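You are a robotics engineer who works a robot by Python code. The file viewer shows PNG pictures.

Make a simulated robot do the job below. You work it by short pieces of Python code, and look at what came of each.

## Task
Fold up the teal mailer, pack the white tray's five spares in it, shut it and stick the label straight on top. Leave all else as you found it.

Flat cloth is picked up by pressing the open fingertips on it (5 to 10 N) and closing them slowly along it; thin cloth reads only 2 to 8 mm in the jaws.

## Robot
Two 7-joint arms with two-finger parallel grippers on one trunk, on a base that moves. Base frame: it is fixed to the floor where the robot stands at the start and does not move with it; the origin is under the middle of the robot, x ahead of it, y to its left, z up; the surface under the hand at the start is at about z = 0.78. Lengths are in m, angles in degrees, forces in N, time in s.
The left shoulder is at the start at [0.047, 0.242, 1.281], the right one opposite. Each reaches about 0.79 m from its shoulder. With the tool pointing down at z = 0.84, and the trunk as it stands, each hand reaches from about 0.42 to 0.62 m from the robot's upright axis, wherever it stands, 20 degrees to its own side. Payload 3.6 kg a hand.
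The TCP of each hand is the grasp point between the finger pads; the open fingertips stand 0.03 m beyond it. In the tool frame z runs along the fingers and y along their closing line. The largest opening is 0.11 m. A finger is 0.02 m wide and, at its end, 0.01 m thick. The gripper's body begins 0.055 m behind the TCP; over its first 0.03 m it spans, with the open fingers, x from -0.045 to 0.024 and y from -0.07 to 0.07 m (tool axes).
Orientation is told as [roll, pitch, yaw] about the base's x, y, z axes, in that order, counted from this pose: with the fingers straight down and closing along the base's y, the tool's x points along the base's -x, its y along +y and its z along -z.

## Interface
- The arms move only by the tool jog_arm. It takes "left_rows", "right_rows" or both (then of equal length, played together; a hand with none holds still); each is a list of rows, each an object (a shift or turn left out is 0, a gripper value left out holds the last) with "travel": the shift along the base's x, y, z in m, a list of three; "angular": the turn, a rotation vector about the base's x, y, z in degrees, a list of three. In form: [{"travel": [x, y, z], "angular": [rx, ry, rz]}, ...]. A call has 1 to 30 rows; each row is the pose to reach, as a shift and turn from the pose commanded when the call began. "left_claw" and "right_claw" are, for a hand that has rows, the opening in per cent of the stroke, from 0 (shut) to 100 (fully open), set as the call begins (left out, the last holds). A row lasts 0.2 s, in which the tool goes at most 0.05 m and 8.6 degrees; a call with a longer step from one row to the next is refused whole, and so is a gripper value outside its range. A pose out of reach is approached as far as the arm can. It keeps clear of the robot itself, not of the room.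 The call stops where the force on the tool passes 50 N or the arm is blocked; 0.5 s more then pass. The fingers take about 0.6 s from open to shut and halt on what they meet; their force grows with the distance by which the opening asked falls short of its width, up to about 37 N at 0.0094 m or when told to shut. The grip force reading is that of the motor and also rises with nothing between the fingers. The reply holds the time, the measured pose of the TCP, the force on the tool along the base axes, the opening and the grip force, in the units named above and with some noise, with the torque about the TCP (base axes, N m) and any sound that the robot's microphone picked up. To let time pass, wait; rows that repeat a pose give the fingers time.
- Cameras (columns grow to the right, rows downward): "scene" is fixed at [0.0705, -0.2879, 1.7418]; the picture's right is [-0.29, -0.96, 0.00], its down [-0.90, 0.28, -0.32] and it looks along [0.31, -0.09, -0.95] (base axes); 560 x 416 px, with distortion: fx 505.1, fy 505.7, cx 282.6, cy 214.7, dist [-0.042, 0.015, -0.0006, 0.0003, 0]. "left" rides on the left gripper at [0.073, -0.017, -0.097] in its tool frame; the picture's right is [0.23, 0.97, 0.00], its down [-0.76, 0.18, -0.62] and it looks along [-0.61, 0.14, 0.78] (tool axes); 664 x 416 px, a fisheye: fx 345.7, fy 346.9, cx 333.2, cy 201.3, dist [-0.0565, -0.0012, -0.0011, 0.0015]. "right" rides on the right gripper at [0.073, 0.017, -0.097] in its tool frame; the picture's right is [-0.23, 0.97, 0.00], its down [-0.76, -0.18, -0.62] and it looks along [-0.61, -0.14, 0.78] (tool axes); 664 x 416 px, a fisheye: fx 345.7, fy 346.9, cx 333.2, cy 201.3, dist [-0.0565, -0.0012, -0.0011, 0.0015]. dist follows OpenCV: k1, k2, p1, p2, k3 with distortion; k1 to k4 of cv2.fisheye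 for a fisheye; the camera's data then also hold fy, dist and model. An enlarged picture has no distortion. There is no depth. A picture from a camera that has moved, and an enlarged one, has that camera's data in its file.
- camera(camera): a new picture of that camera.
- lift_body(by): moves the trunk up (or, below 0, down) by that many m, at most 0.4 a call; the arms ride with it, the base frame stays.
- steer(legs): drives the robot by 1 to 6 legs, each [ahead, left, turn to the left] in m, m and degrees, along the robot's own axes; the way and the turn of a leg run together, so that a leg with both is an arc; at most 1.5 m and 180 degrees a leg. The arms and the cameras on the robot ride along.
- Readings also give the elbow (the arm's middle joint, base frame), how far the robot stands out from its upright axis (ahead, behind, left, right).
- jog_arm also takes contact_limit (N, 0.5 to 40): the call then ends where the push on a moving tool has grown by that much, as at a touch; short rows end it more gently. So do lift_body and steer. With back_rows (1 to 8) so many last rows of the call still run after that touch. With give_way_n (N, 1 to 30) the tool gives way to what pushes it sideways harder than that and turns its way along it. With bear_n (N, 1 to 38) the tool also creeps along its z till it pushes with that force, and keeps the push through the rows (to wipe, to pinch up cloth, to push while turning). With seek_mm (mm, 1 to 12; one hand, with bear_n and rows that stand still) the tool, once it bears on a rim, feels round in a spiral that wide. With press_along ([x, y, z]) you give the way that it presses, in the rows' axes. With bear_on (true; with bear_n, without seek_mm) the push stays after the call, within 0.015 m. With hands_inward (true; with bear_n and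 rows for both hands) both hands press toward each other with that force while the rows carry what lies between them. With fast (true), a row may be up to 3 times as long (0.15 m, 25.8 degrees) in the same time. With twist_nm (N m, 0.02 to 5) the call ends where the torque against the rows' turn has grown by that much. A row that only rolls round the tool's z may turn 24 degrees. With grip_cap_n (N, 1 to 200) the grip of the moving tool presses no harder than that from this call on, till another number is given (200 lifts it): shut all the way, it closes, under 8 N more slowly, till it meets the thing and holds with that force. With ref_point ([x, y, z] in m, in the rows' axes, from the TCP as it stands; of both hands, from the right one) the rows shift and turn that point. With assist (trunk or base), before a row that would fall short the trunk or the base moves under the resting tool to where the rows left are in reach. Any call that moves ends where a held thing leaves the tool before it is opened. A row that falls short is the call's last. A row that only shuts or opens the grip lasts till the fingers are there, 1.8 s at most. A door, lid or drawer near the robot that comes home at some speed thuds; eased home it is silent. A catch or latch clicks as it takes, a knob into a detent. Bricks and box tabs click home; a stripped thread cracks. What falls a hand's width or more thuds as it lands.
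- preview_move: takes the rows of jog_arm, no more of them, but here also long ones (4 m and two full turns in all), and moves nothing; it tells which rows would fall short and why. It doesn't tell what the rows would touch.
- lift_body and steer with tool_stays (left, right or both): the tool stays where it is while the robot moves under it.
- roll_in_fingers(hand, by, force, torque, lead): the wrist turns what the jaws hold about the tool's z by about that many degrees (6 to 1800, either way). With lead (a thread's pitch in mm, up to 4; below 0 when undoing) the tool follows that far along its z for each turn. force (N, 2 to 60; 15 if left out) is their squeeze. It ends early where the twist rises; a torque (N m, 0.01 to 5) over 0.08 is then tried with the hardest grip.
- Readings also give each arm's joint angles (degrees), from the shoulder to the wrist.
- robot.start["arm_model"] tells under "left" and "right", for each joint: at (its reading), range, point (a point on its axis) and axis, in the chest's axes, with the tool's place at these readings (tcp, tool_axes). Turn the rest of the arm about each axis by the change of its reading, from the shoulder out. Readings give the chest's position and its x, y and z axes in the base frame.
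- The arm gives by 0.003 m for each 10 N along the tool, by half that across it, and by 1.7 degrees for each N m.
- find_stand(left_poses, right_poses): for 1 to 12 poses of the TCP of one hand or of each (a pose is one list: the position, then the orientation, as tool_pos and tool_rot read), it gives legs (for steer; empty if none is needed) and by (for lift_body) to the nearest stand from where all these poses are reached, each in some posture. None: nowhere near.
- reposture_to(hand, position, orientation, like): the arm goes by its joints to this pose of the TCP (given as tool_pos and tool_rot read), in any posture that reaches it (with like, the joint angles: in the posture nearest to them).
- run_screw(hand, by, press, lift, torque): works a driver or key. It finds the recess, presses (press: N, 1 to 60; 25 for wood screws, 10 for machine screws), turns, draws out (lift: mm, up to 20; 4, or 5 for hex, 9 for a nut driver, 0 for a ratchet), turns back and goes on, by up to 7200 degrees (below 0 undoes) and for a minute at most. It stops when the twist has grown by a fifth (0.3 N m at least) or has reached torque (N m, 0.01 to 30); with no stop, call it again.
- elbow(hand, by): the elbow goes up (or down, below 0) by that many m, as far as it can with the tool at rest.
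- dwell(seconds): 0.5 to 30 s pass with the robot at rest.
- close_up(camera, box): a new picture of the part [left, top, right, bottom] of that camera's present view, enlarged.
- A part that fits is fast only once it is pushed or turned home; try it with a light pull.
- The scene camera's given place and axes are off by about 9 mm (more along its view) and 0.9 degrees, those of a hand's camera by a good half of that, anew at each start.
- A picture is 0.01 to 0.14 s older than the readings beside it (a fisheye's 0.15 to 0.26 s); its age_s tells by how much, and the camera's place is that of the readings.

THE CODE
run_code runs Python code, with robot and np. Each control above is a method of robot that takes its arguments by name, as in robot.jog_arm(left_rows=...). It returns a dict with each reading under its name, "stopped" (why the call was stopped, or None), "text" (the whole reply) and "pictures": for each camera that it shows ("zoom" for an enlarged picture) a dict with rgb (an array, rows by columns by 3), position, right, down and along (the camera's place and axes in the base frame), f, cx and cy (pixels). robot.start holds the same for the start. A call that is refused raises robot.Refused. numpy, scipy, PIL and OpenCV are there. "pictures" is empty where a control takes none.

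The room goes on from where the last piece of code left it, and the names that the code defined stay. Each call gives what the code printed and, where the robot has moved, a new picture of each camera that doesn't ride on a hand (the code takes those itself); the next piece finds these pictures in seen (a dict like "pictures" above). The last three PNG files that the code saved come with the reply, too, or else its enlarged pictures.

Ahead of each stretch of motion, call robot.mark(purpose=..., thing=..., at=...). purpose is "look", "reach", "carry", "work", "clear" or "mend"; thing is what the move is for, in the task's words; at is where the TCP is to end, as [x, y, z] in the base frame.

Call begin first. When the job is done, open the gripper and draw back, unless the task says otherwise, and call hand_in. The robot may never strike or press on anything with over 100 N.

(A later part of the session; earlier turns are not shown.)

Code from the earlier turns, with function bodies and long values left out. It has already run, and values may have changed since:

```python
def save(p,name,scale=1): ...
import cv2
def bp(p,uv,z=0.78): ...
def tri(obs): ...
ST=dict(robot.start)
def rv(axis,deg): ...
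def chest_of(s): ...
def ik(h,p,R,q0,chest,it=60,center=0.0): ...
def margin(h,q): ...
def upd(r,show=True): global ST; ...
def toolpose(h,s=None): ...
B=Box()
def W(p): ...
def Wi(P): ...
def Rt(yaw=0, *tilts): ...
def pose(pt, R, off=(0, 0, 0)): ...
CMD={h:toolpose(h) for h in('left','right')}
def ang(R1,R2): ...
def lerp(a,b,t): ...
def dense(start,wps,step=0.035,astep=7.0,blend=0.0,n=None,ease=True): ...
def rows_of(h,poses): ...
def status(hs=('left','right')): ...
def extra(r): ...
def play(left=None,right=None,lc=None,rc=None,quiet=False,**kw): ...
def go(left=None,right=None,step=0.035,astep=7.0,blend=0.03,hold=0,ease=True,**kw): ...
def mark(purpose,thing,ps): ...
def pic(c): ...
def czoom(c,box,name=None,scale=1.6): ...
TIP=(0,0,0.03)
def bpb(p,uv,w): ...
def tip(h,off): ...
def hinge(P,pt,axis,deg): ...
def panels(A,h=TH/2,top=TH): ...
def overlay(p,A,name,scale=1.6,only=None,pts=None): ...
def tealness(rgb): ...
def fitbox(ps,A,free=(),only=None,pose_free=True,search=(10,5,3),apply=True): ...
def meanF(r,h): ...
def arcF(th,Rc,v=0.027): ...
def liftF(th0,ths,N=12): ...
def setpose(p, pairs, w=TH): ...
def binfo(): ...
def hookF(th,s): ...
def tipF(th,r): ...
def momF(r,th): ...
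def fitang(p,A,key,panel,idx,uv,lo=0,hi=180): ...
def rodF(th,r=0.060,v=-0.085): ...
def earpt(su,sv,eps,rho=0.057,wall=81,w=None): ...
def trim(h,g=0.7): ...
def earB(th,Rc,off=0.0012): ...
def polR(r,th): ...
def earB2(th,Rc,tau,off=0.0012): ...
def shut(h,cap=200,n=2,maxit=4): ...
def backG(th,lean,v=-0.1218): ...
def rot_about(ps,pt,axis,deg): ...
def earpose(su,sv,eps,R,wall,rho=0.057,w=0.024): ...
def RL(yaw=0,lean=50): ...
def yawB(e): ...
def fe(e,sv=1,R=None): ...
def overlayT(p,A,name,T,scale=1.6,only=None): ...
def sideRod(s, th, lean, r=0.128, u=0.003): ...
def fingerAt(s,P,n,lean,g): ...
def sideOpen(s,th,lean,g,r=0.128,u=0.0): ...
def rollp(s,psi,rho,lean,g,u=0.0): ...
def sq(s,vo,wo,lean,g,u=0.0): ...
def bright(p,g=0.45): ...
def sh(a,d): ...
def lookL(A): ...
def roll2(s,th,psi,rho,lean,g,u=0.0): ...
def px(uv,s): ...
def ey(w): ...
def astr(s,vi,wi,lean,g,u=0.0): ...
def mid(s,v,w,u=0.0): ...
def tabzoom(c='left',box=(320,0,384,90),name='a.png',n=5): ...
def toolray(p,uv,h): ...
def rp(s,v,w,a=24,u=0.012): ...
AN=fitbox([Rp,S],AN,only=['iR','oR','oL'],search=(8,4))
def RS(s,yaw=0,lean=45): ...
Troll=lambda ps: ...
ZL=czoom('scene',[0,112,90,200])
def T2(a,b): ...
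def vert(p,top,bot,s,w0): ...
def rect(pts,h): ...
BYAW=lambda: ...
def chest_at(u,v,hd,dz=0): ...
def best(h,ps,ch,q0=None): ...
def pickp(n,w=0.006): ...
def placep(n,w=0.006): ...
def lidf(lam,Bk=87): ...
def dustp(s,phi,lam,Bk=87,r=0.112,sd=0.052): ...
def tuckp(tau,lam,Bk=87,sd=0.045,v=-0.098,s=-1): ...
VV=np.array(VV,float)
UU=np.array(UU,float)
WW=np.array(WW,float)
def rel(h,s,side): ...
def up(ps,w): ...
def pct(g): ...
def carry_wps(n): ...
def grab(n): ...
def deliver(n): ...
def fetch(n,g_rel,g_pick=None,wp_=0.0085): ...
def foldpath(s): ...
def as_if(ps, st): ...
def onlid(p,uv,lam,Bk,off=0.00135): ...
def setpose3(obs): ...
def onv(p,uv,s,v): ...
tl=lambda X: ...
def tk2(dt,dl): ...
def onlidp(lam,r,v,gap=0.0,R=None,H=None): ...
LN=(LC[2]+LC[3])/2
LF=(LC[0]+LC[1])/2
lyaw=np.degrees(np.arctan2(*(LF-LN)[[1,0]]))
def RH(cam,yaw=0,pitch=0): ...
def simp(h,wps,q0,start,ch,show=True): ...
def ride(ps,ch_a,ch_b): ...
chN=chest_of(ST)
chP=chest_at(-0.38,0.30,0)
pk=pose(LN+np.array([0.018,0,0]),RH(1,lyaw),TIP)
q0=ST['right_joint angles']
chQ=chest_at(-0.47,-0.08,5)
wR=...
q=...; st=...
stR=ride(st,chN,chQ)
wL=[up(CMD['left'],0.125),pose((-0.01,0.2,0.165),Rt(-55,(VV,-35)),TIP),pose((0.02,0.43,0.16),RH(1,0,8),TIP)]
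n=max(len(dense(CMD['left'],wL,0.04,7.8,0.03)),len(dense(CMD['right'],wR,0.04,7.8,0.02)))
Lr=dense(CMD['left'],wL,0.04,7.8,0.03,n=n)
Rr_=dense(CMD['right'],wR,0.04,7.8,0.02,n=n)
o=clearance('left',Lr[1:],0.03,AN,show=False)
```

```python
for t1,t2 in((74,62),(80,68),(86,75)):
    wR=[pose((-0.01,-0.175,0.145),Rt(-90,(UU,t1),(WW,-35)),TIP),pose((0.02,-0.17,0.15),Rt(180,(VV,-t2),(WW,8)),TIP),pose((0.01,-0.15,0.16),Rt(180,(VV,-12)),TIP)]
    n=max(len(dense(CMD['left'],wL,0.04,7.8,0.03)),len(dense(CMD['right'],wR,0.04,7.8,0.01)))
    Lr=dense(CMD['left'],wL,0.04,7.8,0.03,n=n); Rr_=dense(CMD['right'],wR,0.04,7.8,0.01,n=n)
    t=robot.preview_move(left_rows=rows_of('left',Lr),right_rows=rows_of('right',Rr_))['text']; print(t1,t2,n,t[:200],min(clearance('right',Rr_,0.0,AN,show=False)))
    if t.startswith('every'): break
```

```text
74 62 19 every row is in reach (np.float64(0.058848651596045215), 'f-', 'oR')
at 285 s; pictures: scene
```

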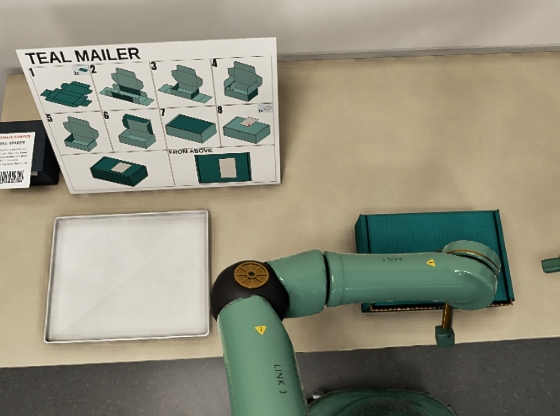

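```python
mark('reach','label',wL[-1])
r=play(left=Lr,right=Rr_); trim('left'); trim('right')
Sb=czoom('scene',[345,195,535,325]); save(bright(Sb,0.7),'c.png',2.2)
Rp=pic('right'); save(bright(Rp),'r.png',1.6)
Lp=pic('left'); save(Lp,'l.png',1.6)
```

```text
>> left joints allow a turn about the tool's z of: [250.0, -100.0] | right joints allow a turn about the tool's z of: [250.0, -90.0] | stops so far: 3, the hardest at 84 N
left uvw [-0.0107  0.4299  0.1682] rpy [ 82.3   0.3 -90.1] F [-0.2  0.1  1.1] M [-0.01  0.03 -0.02] grip 0.0 28.7 err [-0.9 -0.1  4. ] q [  60   78 -119  109  -44  -76   77]
right uvw [ 0.0034 -0.1503  0.1881] rpy [1.000e-01 1.180e+01 1.798e+02] F [-0.6  0.2  0. ] M [ 0.   -0.01  0.  ] grip 0.0001 28.2 err [-0.3 -0.3 -1.2] q [  66   38  -79  111   90 -106  -78]
at 290 s; pictures: scene, c.png, r.png, l.png
```

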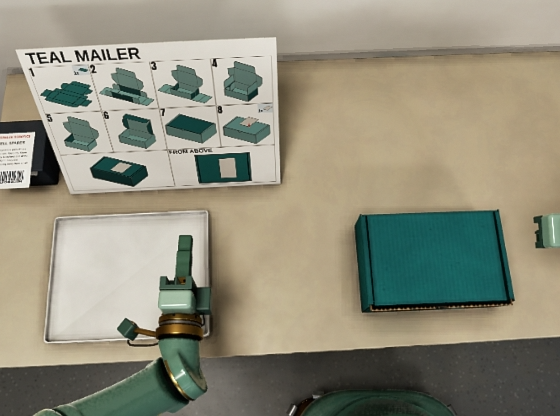

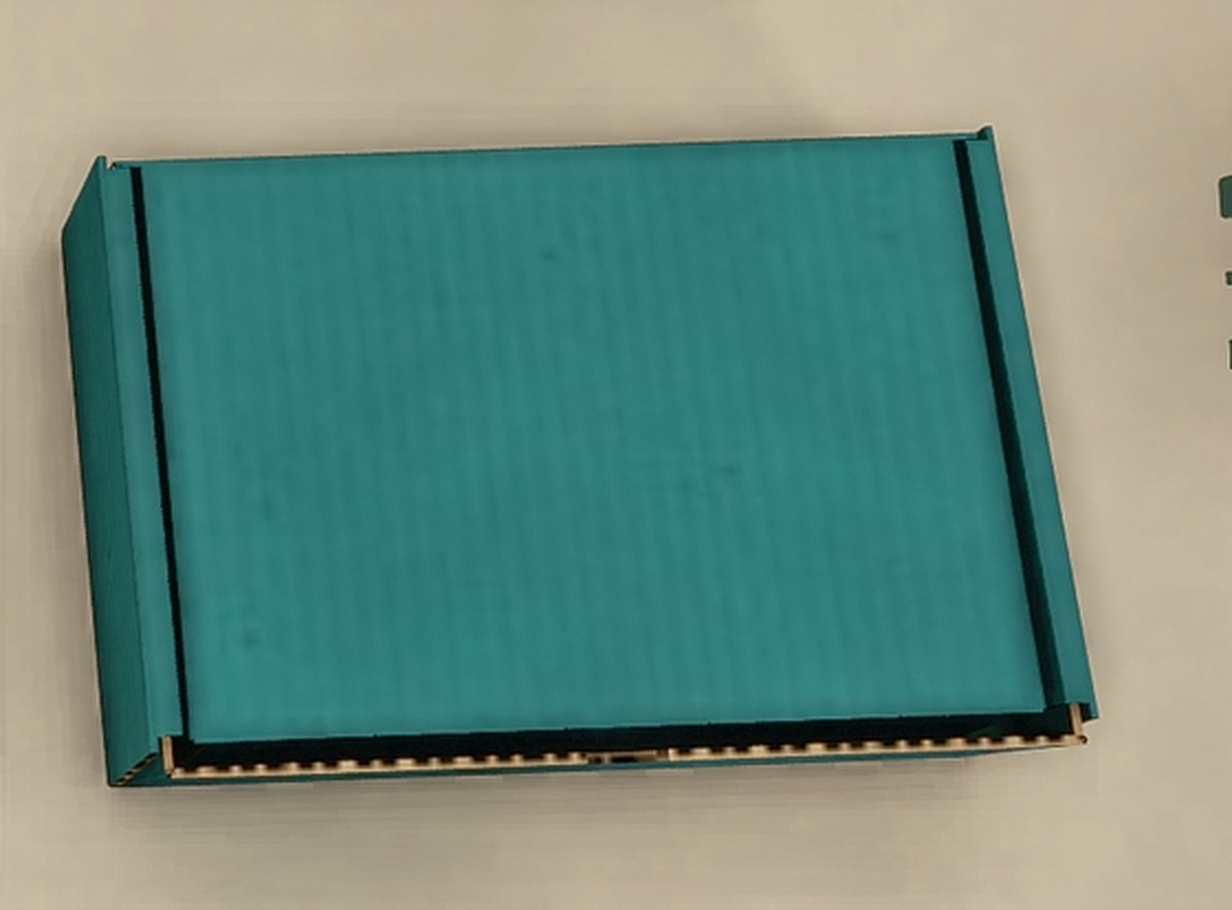

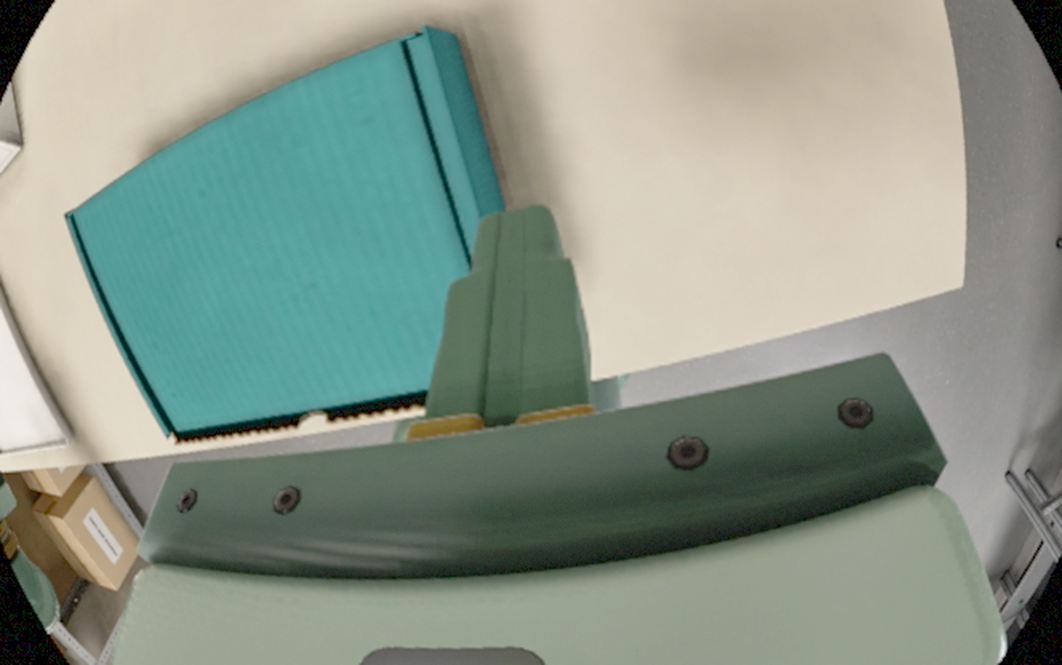

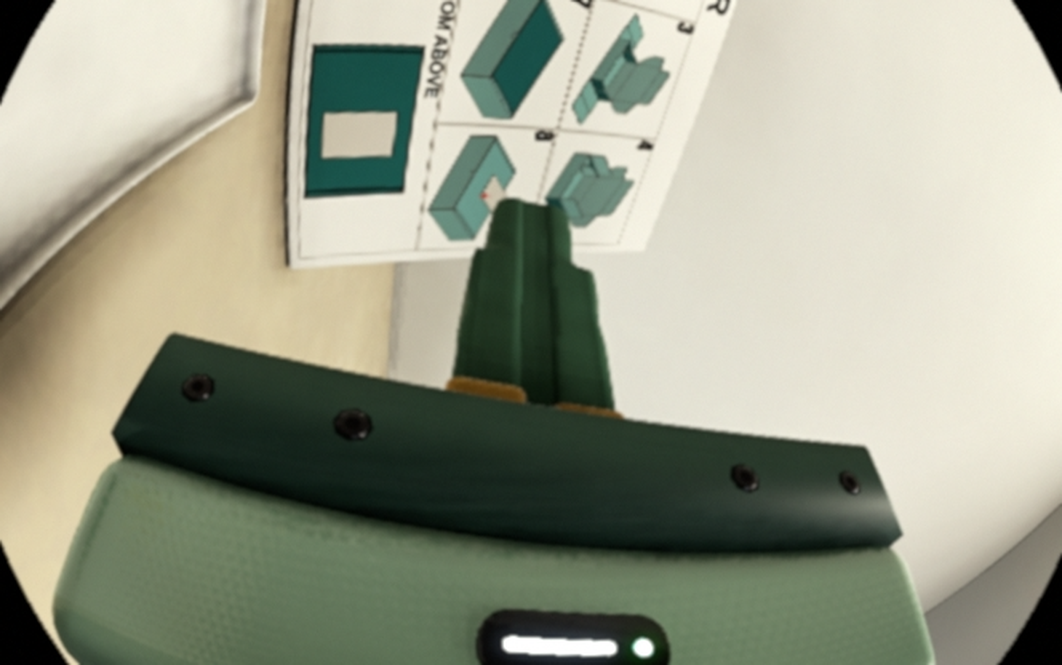

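```python
LNw=W(LN); LFw=W(LF)
setpose3([(Sb,(0.0839,0.1282,0.079),(100,157),2.2),(Sb,(0.0839,-0.1282,0.079),(991,127),2.2),(Sb,(-0.0795,0.1195,0.0804),(183,735),2.2),(Sb,(-0.0839,-0.1282,0.079),(1098,718),2.2),(Sb,(-0.0795,-0.1195,0.0804),(1060,704),2.2)])
for w in (0.076,0.080): print(w,[bpb(Sb,px(q,2.2),w).round(4) for q in((190,744),(1044,711))])
Zf=czoom('left',[175,15,285,135]); save(Zf,'a.png',1.6)
Z8=czoom('left',[255,70,345,165]); save(Z8,'b.png',1.2)
```

```text
shift [-1.9  1.2  0. ] dyaw 0.88 res [[-0.3, -1.1], [0.6, 0.3], [-0.7, -0.7], [0.3, -0.0], [0.2, 1.6]]
0.076 [array([-0.0818,  0.1161,  0.076 ]), array([-0.0809, -0.1153,  0.076 ])]
0.08 [array([-0.0824,  0.1169,  0.08  ]), array([-0.0814, -0.1135,  0.08  ])]
at 290 s; pictures: a.png, b.png
```

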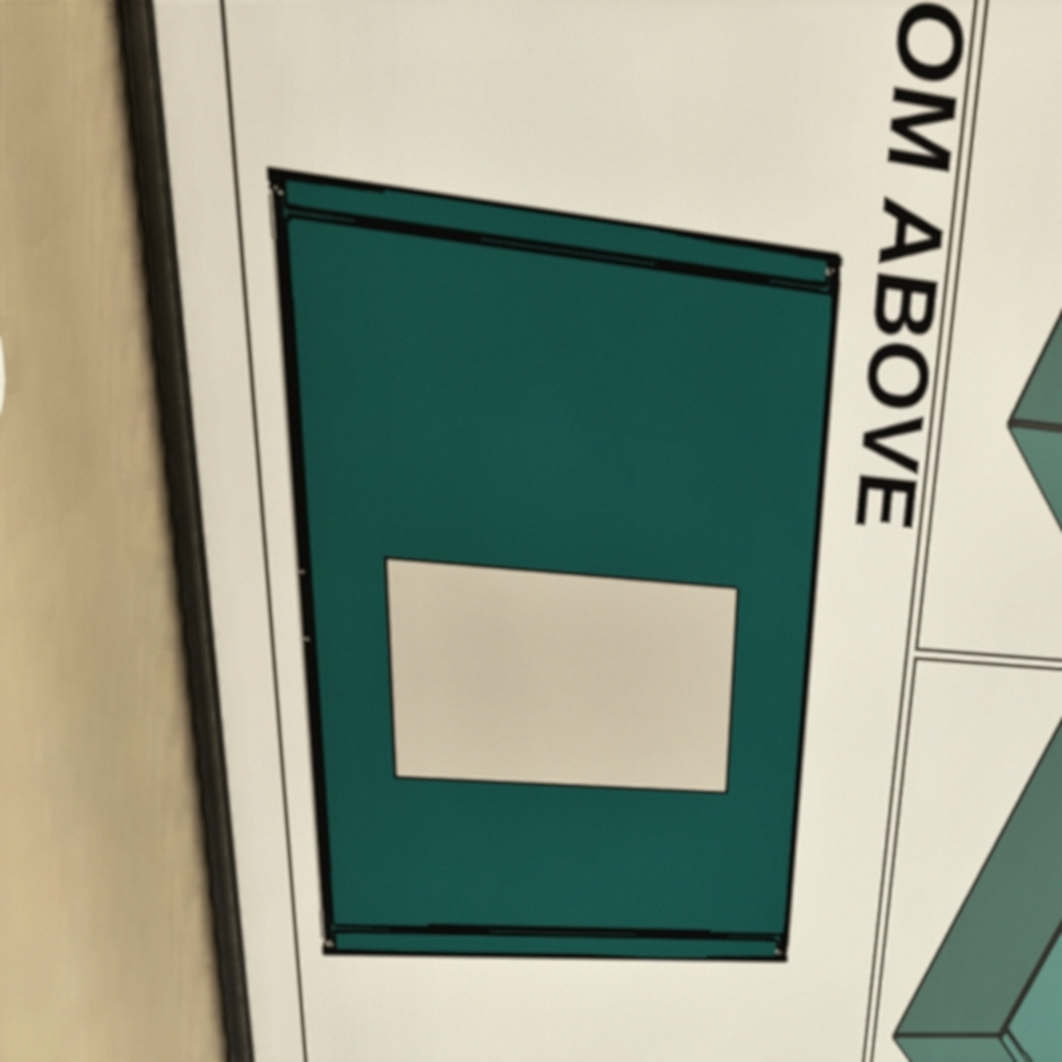

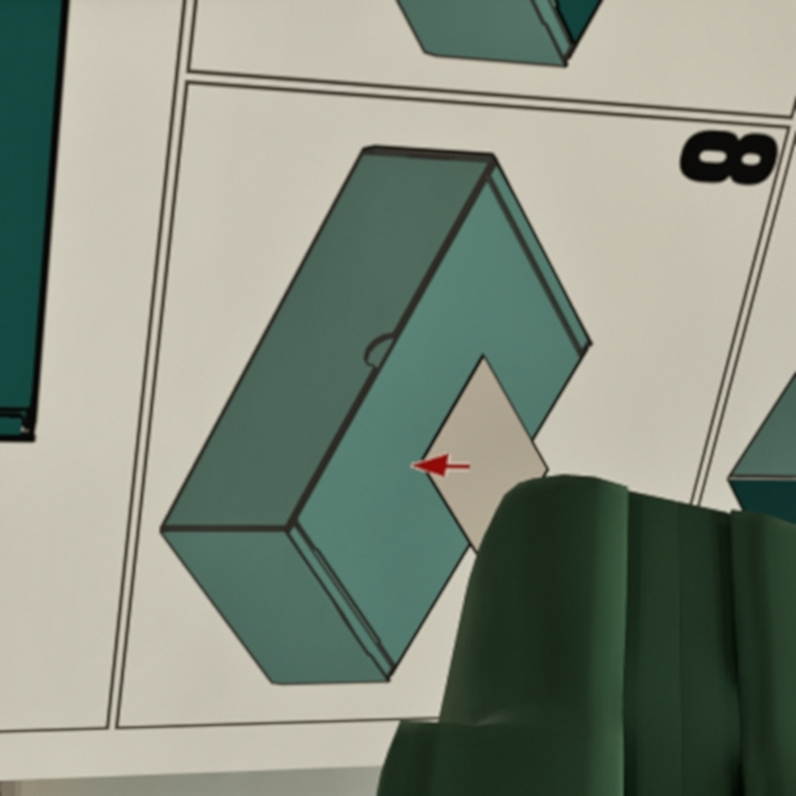

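```python
Hm=cv2.getPerspectiveTransform(np.float32([(270,171),(839,257),(785,959),(326,951)]),np.float32([(-.0849,.1282),(.0849,.1282),(.0849,-.1282),(-.0849,-.1282)]))
LQ=cv2.perspectiveTransform(np.float32([[(386,558),(738,589),(727,793),(396,776)]]),Hm)[0]; print(LQ.round(4),LQ.mean(0).round(4))
LN=Wi(LNw); LF=Wi(LFw); lyaw=np.degrees(np.arctan2(*(LF-LN)[[1,0]])); print(LN,lyaw)
def drive(u,v,hd):
    tgt=W((u,v,0)); rb=np.array(ST['robot x, y, heading']); dth=(BYAW()+hd)-rb[2]
    d=rv(WW,-rb[2]-dth/2*0.0)@np.r_[tgt[:2]-rb[:2],0]
    r=upd(robot.steer(legs=[[float(d[0]),float(d[1]),float(dth)]]),False); extra(r)
    for h in('left','right'): CMD[h]=toolpose(h)
    status(); print('robot',Wi(np.r_[ST['robot x, y, heading'][:2],0.78]).round(3),round(ST['robot x, y, heading'][2]-BYAW(),1)); return r
pk=pose(LN+0.018*(LF-LN)/np.linalg.norm(LF-LN),RH(1,lyaw),TIP)
mark('reach','label',pk)
r=drive(-0.385,0.30,-1)
Lp=pic('left'); overlay(Lp,AN,'l.png',2,only=['zz'],pts=[Wi(bp(ZL,px(q,2.2),0.78+0.078)) for q in ((73,228),(485,209),(425,778),(-8,799))])
```

```text
[[-0.0579  0.0178]
 [ 0.0582  0.0176]
 [ 0.0583 -0.0589]
 [-0.0579 -0.0585]] [ 0.0002 -0.0205]
[0.1562063  0.77771947 0.078     ] 1.2458911582286787
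  >> stops so far: 3, the hardest at 84 N
left uvw [0.0293 0.7234 0.167 ] rpy [ 82.2   0.1 -88.9] F [-0.6  0.5 -0.4] M [0.   0.   0.01] grip 0.0 28.9 err [0. 0. 0.] q [  60   78 -119  109  -44  -75   77]
right uvw [0.0537 0.145  0.1883] rpy [   0.3   11.9 -179.1] F [ 0.2 -0.4  0.1] M [0.02 0.02 0.  ] grip 0.0001 29.2 err [0. 0. 0.] q [  66   38  -79  111   90 -106  -78]
robot [-0.393  0.3    0.   ] -0.2
at 292 s; pictures: scene, l.png
```

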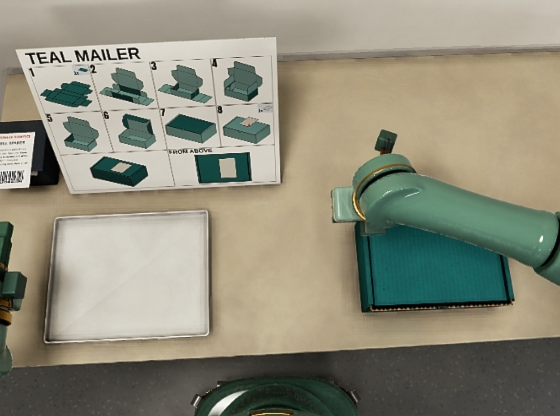

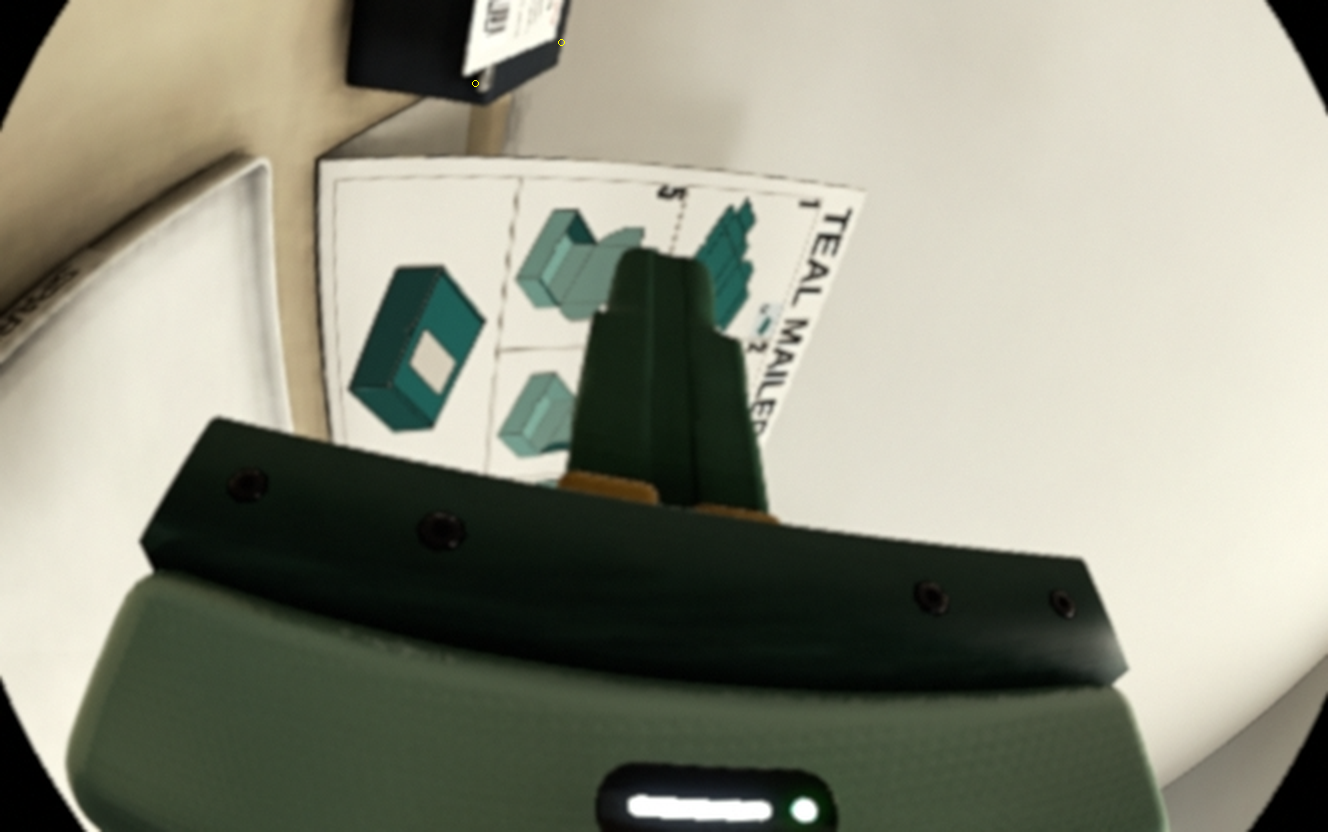

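```python
Zl=czoom('left',[200,0,300,60]); save(Zl,'a.png',1.8)
ZL2=czoom('scene',[0,112,90,200]); save(ZL2,'lab.png',2.2)
```

```text
at 292 s; pictures: a.png, lab.png
```

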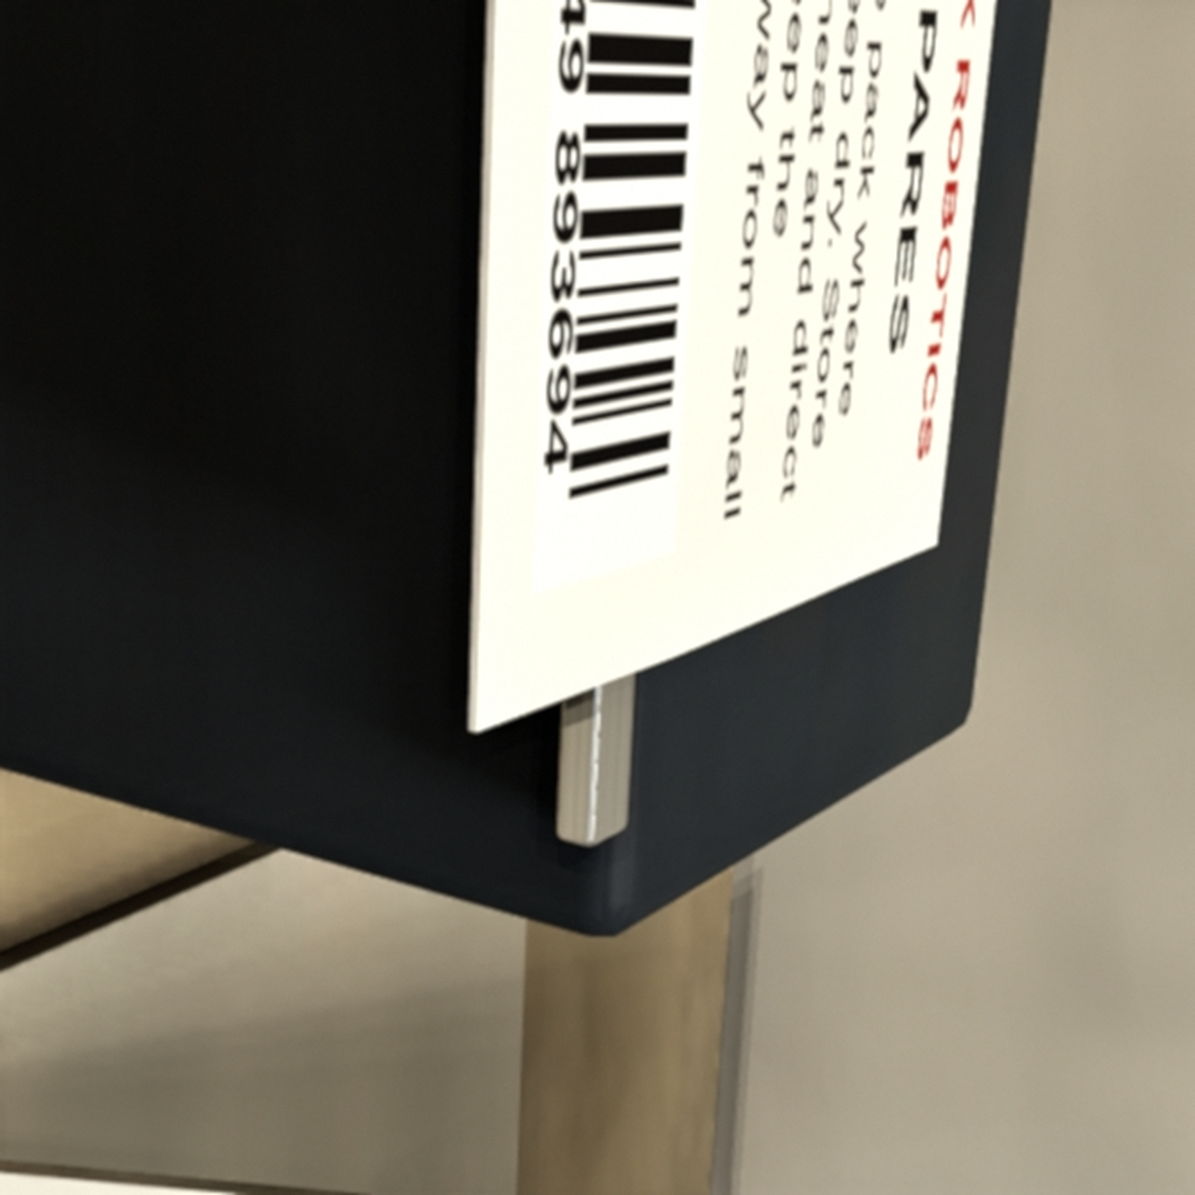

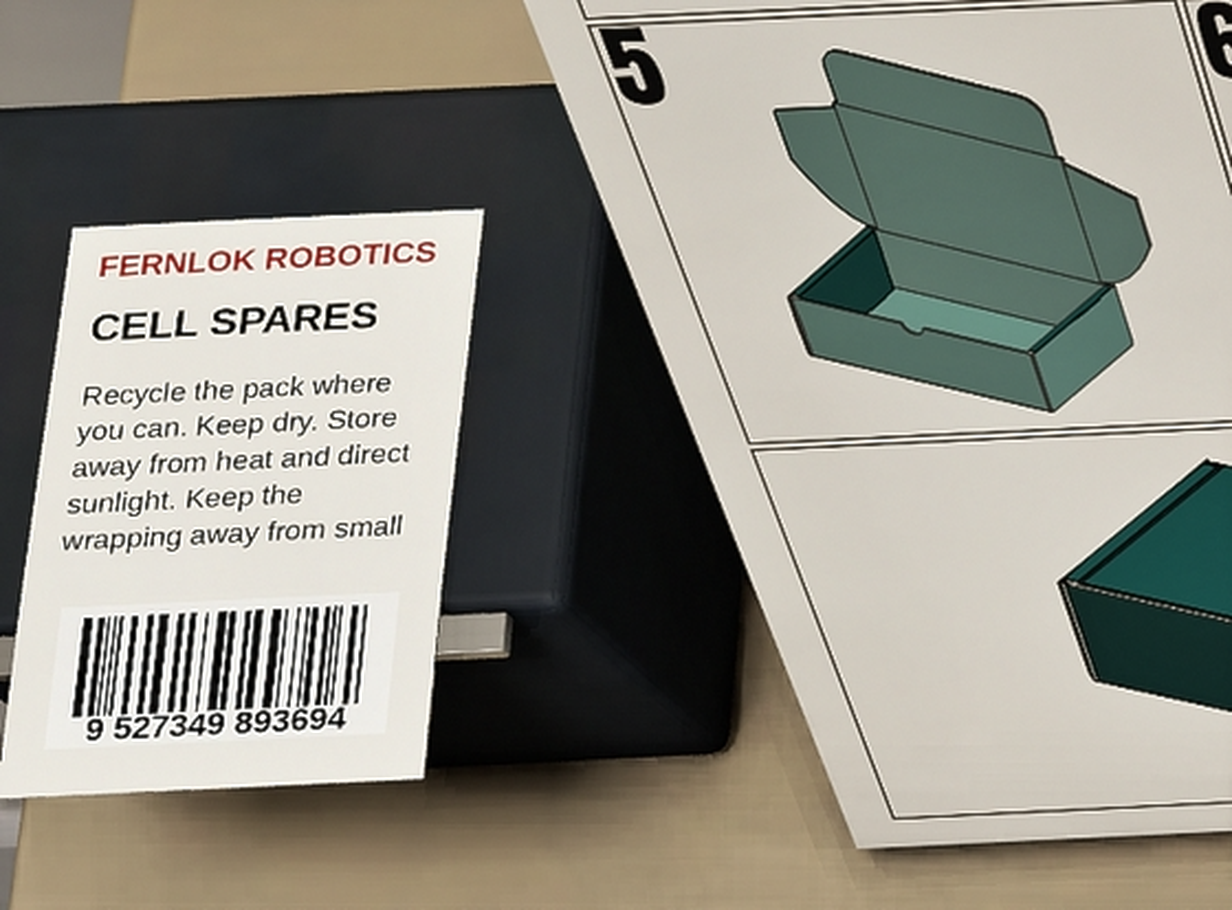

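```python
for n,a,b in(('BR',(425,778),(477,733)),('TR',(485,209),(938,545)),('bar',(507,652),(591,843)),('barcode',(358,702),(569,497))):
    X,e=tri([(ZL2,px(a,2.2)),(Zl,px(b,1.8))]); print(n,Wi(X).round(4),np.round(e,4))
```

```text
BR [0.1588 0.7413 0.0733] [0.0002 0.0002]
TR [0.2735 0.7436 0.074 ] [0.0004 0.0004]
bar [0.1835 0.7299 0.0728] [0.0001 0.0001]
barcode [0.1739 0.7549 0.0736] [0.0004 0.0004]
at 292 s; pictures: none, as the robot has not moved
```

```python
lyaw=1.2; ld=np.array([np.cos(np.radians(lyaw)),np.sin(np.radians(lyaw)),0]); LN=np.array([0.158,0.7798,0.0738])
pk=pose(LN+0.017*ld,RH(1,lyaw,0.5),TIP)
mark('reach','label',pk)
r=go(left=[sh(pk,(-0.06,0,0.006)),sh(pk,(-0.025,0,0)),pk],step=0.03,blend=0.02,lc=pct(0.026))
print(tip('left',TIP).round(4))
Zl=czoom('left',[250,0,420,260]); overlay(Zl,AN,'a.png',1.6,only=['zz'],pts=[LN,LN+[0,0.0385,0],LN-[0,0.0385,0]])
ZL3=czoom('scene',[0,140,70,240]); save(ZL3,'lab.png',2)
```

```text
>> left joints allow a turn about the tool's z of: [290.0, -60.0] | stops so far: 3, the hardest at 84 N
left uvw [0.1443 0.7774 0.0774] rpy [ 89.4   0.1 -89. ] F [-0.4 -0.   0.5] M [ 0.01  0.   -0.01] grip 0.0262 0.1 err [-0.7 -2.1  3.3] q [  51   49 -117   53  -49  -75  108]
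[0.1743 0.7779 0.0771]
at 294 s; pictures: scene, a.png, lab.png
```

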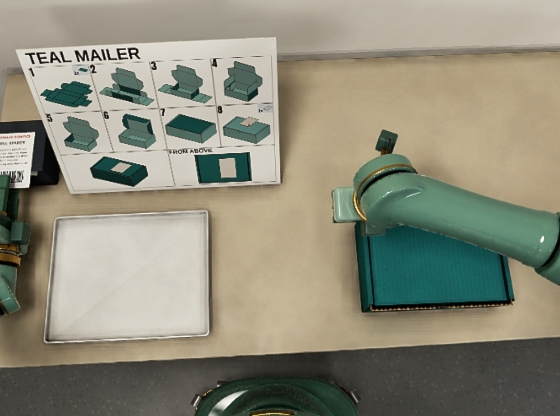

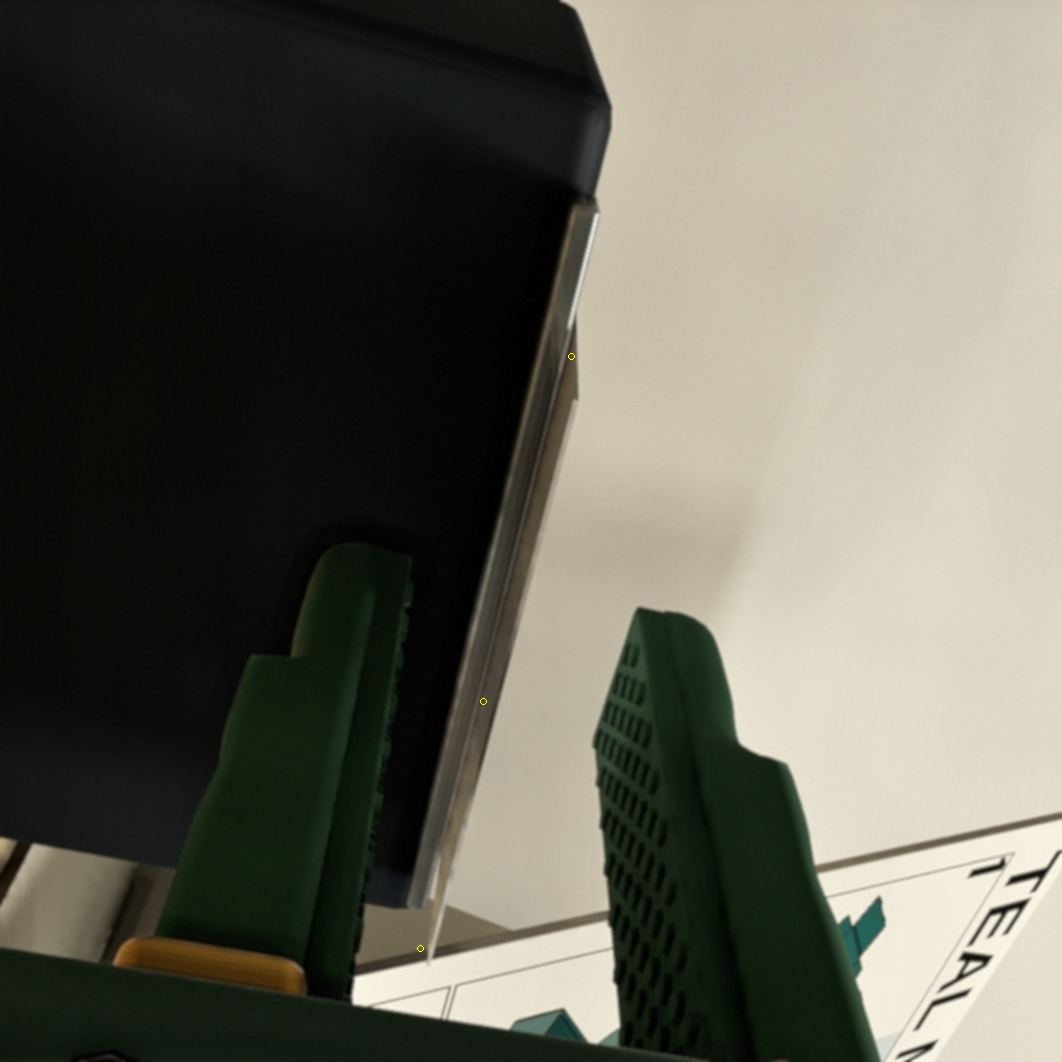

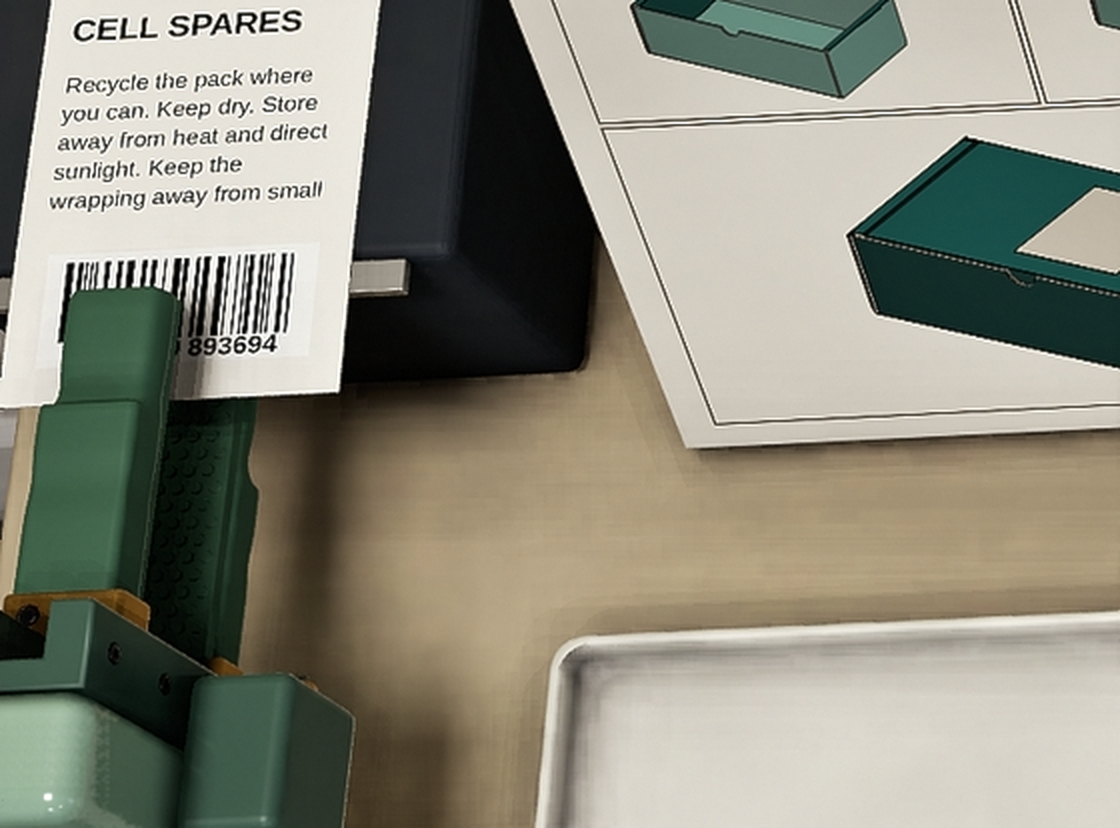

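```python
for n,uv in(('low pad',(412,557)),('up pad',(638,607)),('up pad far',(594,740))):
    o,d=toolray(Zl,px(uv,1.6),'left'); print(n,(o+d*(0.03-o[2])/d[2]).round(4))
for z in(0.012,0.014,0.016):
    P=[]
    for uv in((578,401),(429,963)):
        o,d=toolray(Zl,px(uv,1.6),'left'); P.append(o+d*(z-o[2])/d[2])
    print(z,np.round(P,4).tolist(),np.linalg.norm(P[0]-P[1]).round(4))
```

```text
low pad [ 0.0098 -0.0142  0.03  ]
up pad [0.0098 0.0137 0.03  ]
up pad far [-0.01    0.0137  0.03  ]
0.012 [[0.0376, -0.0021, 0.012], [-0.0375, -0.002, 0.012]] 0.0751
0.014 [[0.0369, -0.0019, 0.014], [-0.0394, -0.0018, 0.014]] 0.0764
0.016 [[0.0363, -0.0016, 0.016], [-0.0413, -0.0015, 0.016]] 0.0776
at 294 s; pictures: none, as the robot has not moved
```

```python
c=sh(CMD['left'],(0,0,-0.001))
r=play(left=[c]*2,lc=0,grip_cap_n=200)
for i in range(3):
    if ST['left_grasp_force']>27: break
    r=play(left=[c])
mark('work','label',sh(c,(-0.02,0,0.012)))
r=play(left=[sh(c,(-0.003*i,0,0.002*i)) for i in range(1,6)],contact_limit=8)
Zl=czoom('left',[250,0,420,260]); save(Zl,'a.png',1.4)
ZL3=czoom('scene',[0,112,90,215]); save(ZL3,'lab.png',2)
```

```text
>> left joints allow a turn about the tool's z of: [290.0, -60.0] | stops so far: 3, the hardest at 84 N
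left uvw [0.1448 0.7794 0.0754] rpy [ 89.5   0.1 -88.9] F [1.4 0.9 1. ] M [-0.02 -0.05 -0.06] grip 0.0 36.7 err [-0.2 -0.1  2.3] q [  51   48 -116   52  -49  -75  109]
  >> left joints allow a turn about the tool's z of: [290.0, -70.0] | stops so far: 3, the hardest at 84 N
left uvw [0.1282 0.7808 0.084 ] rpy [ 89.4   0.2 -88.7] F [-0.1  0.8 -0.3] M [ 0.02 -0.    0.01] grip 0.0 37.3 err [-1.8  1.3  0.9] q [  52   53 -116   60  -49  -76  106]
at 296 s; pictures: scene, a.png, lab.png
```

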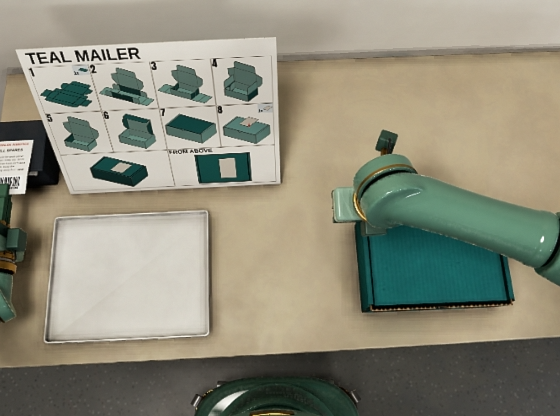

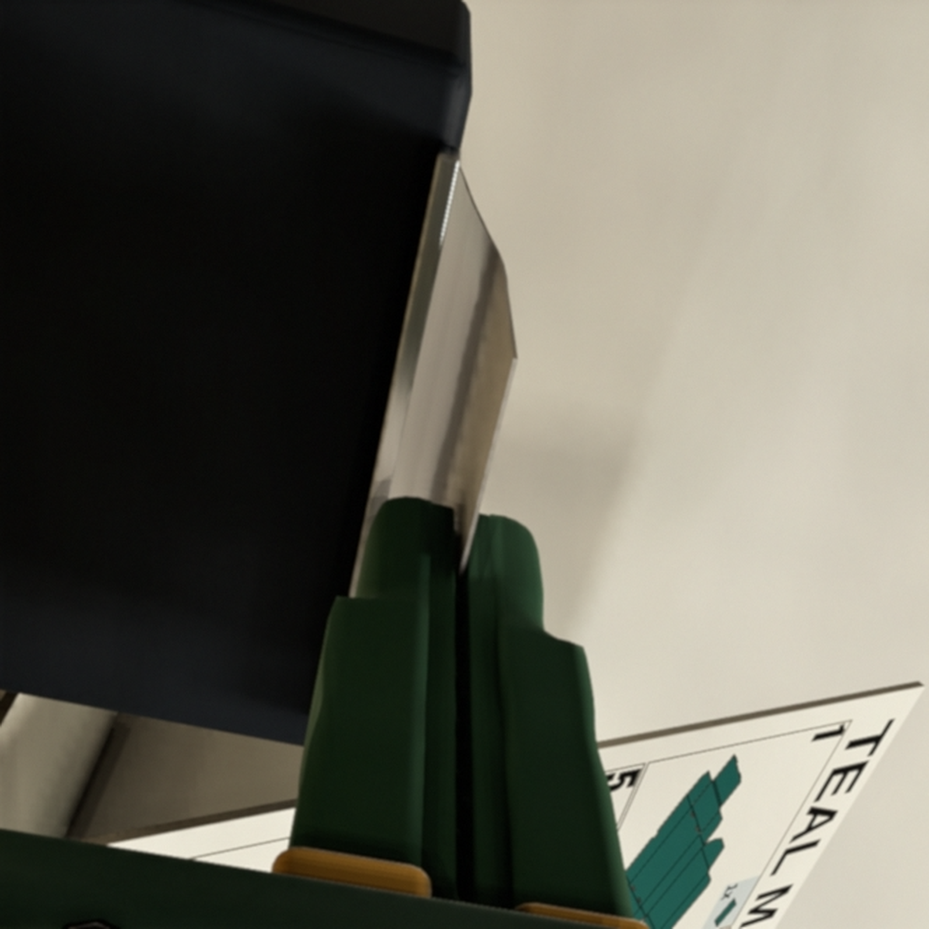

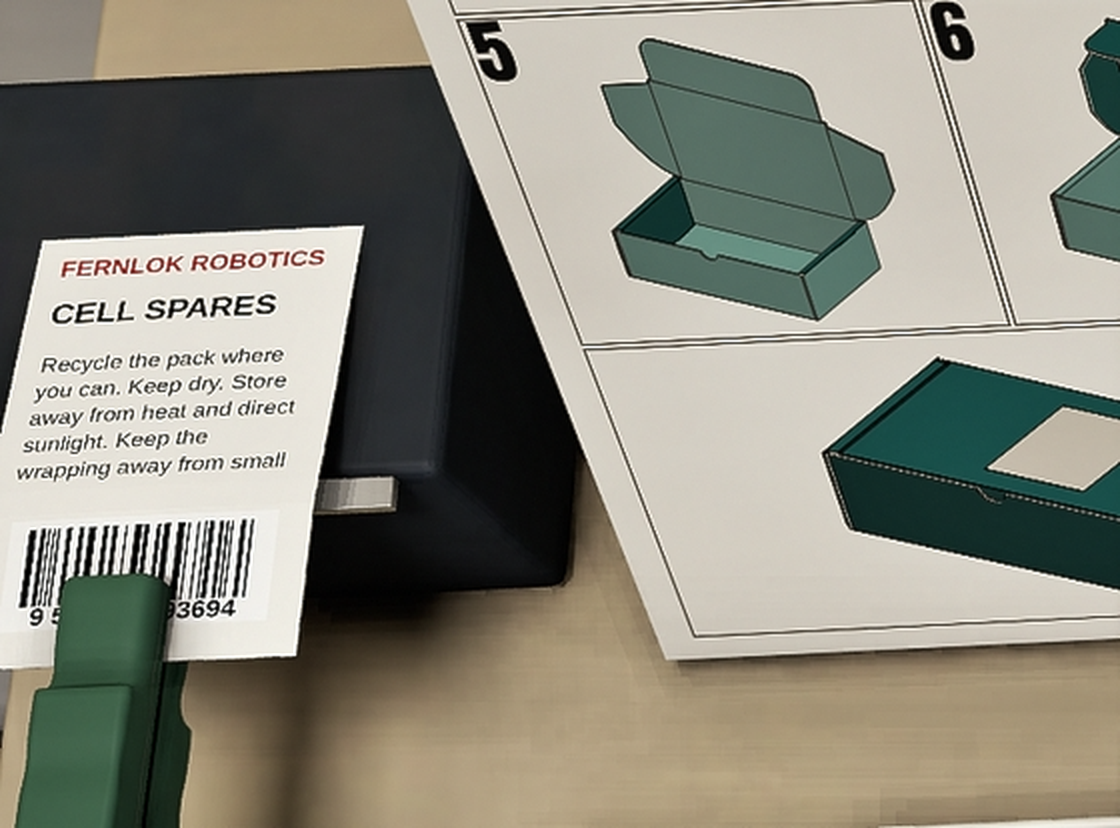

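```python
carry0=pose((0.03,0.74,0.185),RH(1,0,0),TIP)
mark('carry','label',carry0)
r=go(left=[sh(CMD['left'],(-0.035,-0.003,0.055)),carry0],step=0.03,blend=0.03); trim('left')
Lp=pic('left'); save(Lp,'l.png',2)
ZL3=czoom('scene',[0,130,110,260]); save(ZL3,'lab.png',2)
```

```text
>> left joints allow a turn about the tool's z of: [260.0, -80.0] | stops so far: 3, the hardest at 84 N
left uvw [-0.0009  0.7403  0.186 ] rpy [ 90.1   0.  -89.9] F [-0.4 -0.4  0.2] M [0.   0.   0.02] grip 0.0 37.6 err [-0.9  0.3  1. ] q [  55   81 -118  108  -50  -86   87]
at 298 s; pictures: scene, l.png, lab.png
```

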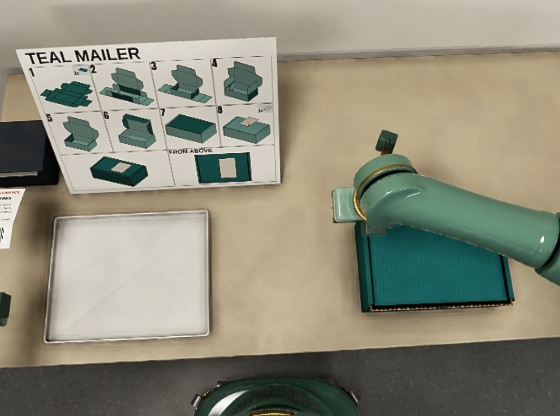

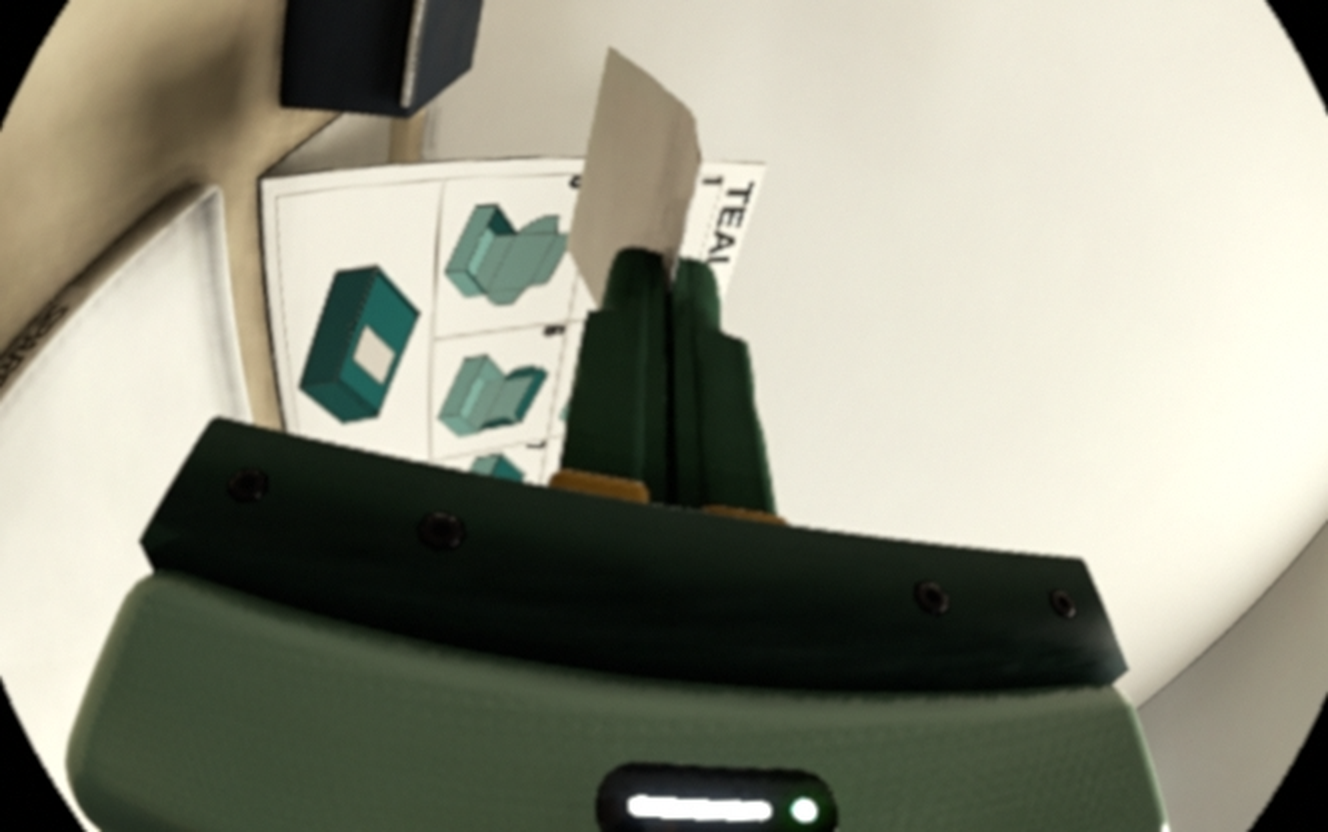

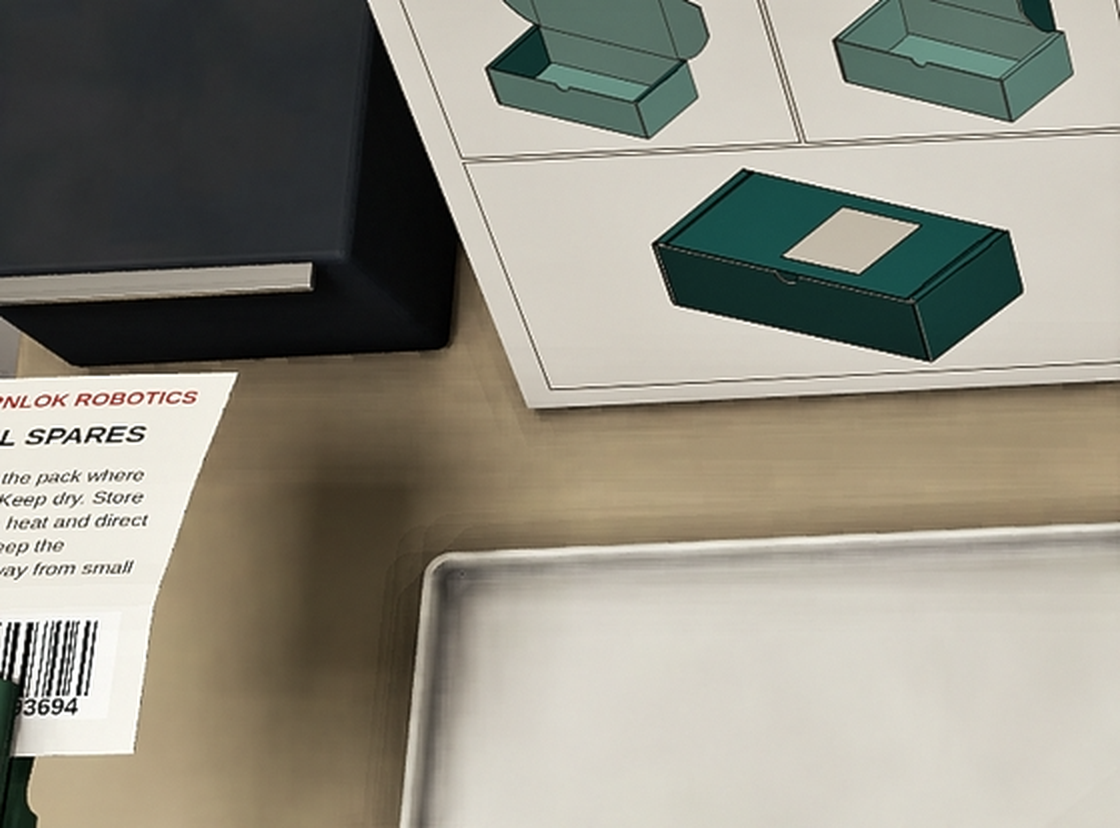

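```python
print(B, AN, TIP)
status()
ps=pic('scene'); save(ps,'s.png',2)
pl=pic('left'); save(pl,'l.png',1.5)
pr=pic('right'); save(pr,'r.png',1.5)
```

```text
<Box object at 0x7f012ab81400> {'F': 86, 'Bk': 91, 'lid': 89, 'tuck': 90, 'eFR': 87, 'eFL': 90, 'eBR': 87, 'eBL': 90, 'oR': 90, 'oL': 90, 'sR': 90, 'sL': 90, 'iR': 90, 'iL': 90, 'dR': 92, 'dL': 92} (0, 0, 0.03)
left uvw [-0.0009  0.7403  0.186 ] rpy [ 90.1   0.  -89.9] F [-0.4 -0.4  0.2] M [0.   0.   0.02] grip 0.0 37.6 err [-0.3  0.1  0.3] q [  55   81 -118  108  -50  -86   87]
right uvw [0.0539 0.1452 0.1882] rpy [   0.2   11.9 -179.1] F [ 0.3 -0.1 -0.5] M [0.01 0.   0.03] grip 0.0001 28.7 err [ 0.2  0.2 -0.1] q [  66   38  -79  111   89 -105  -78]
at 298 s; pictures: s.png, l.png, r.png
```

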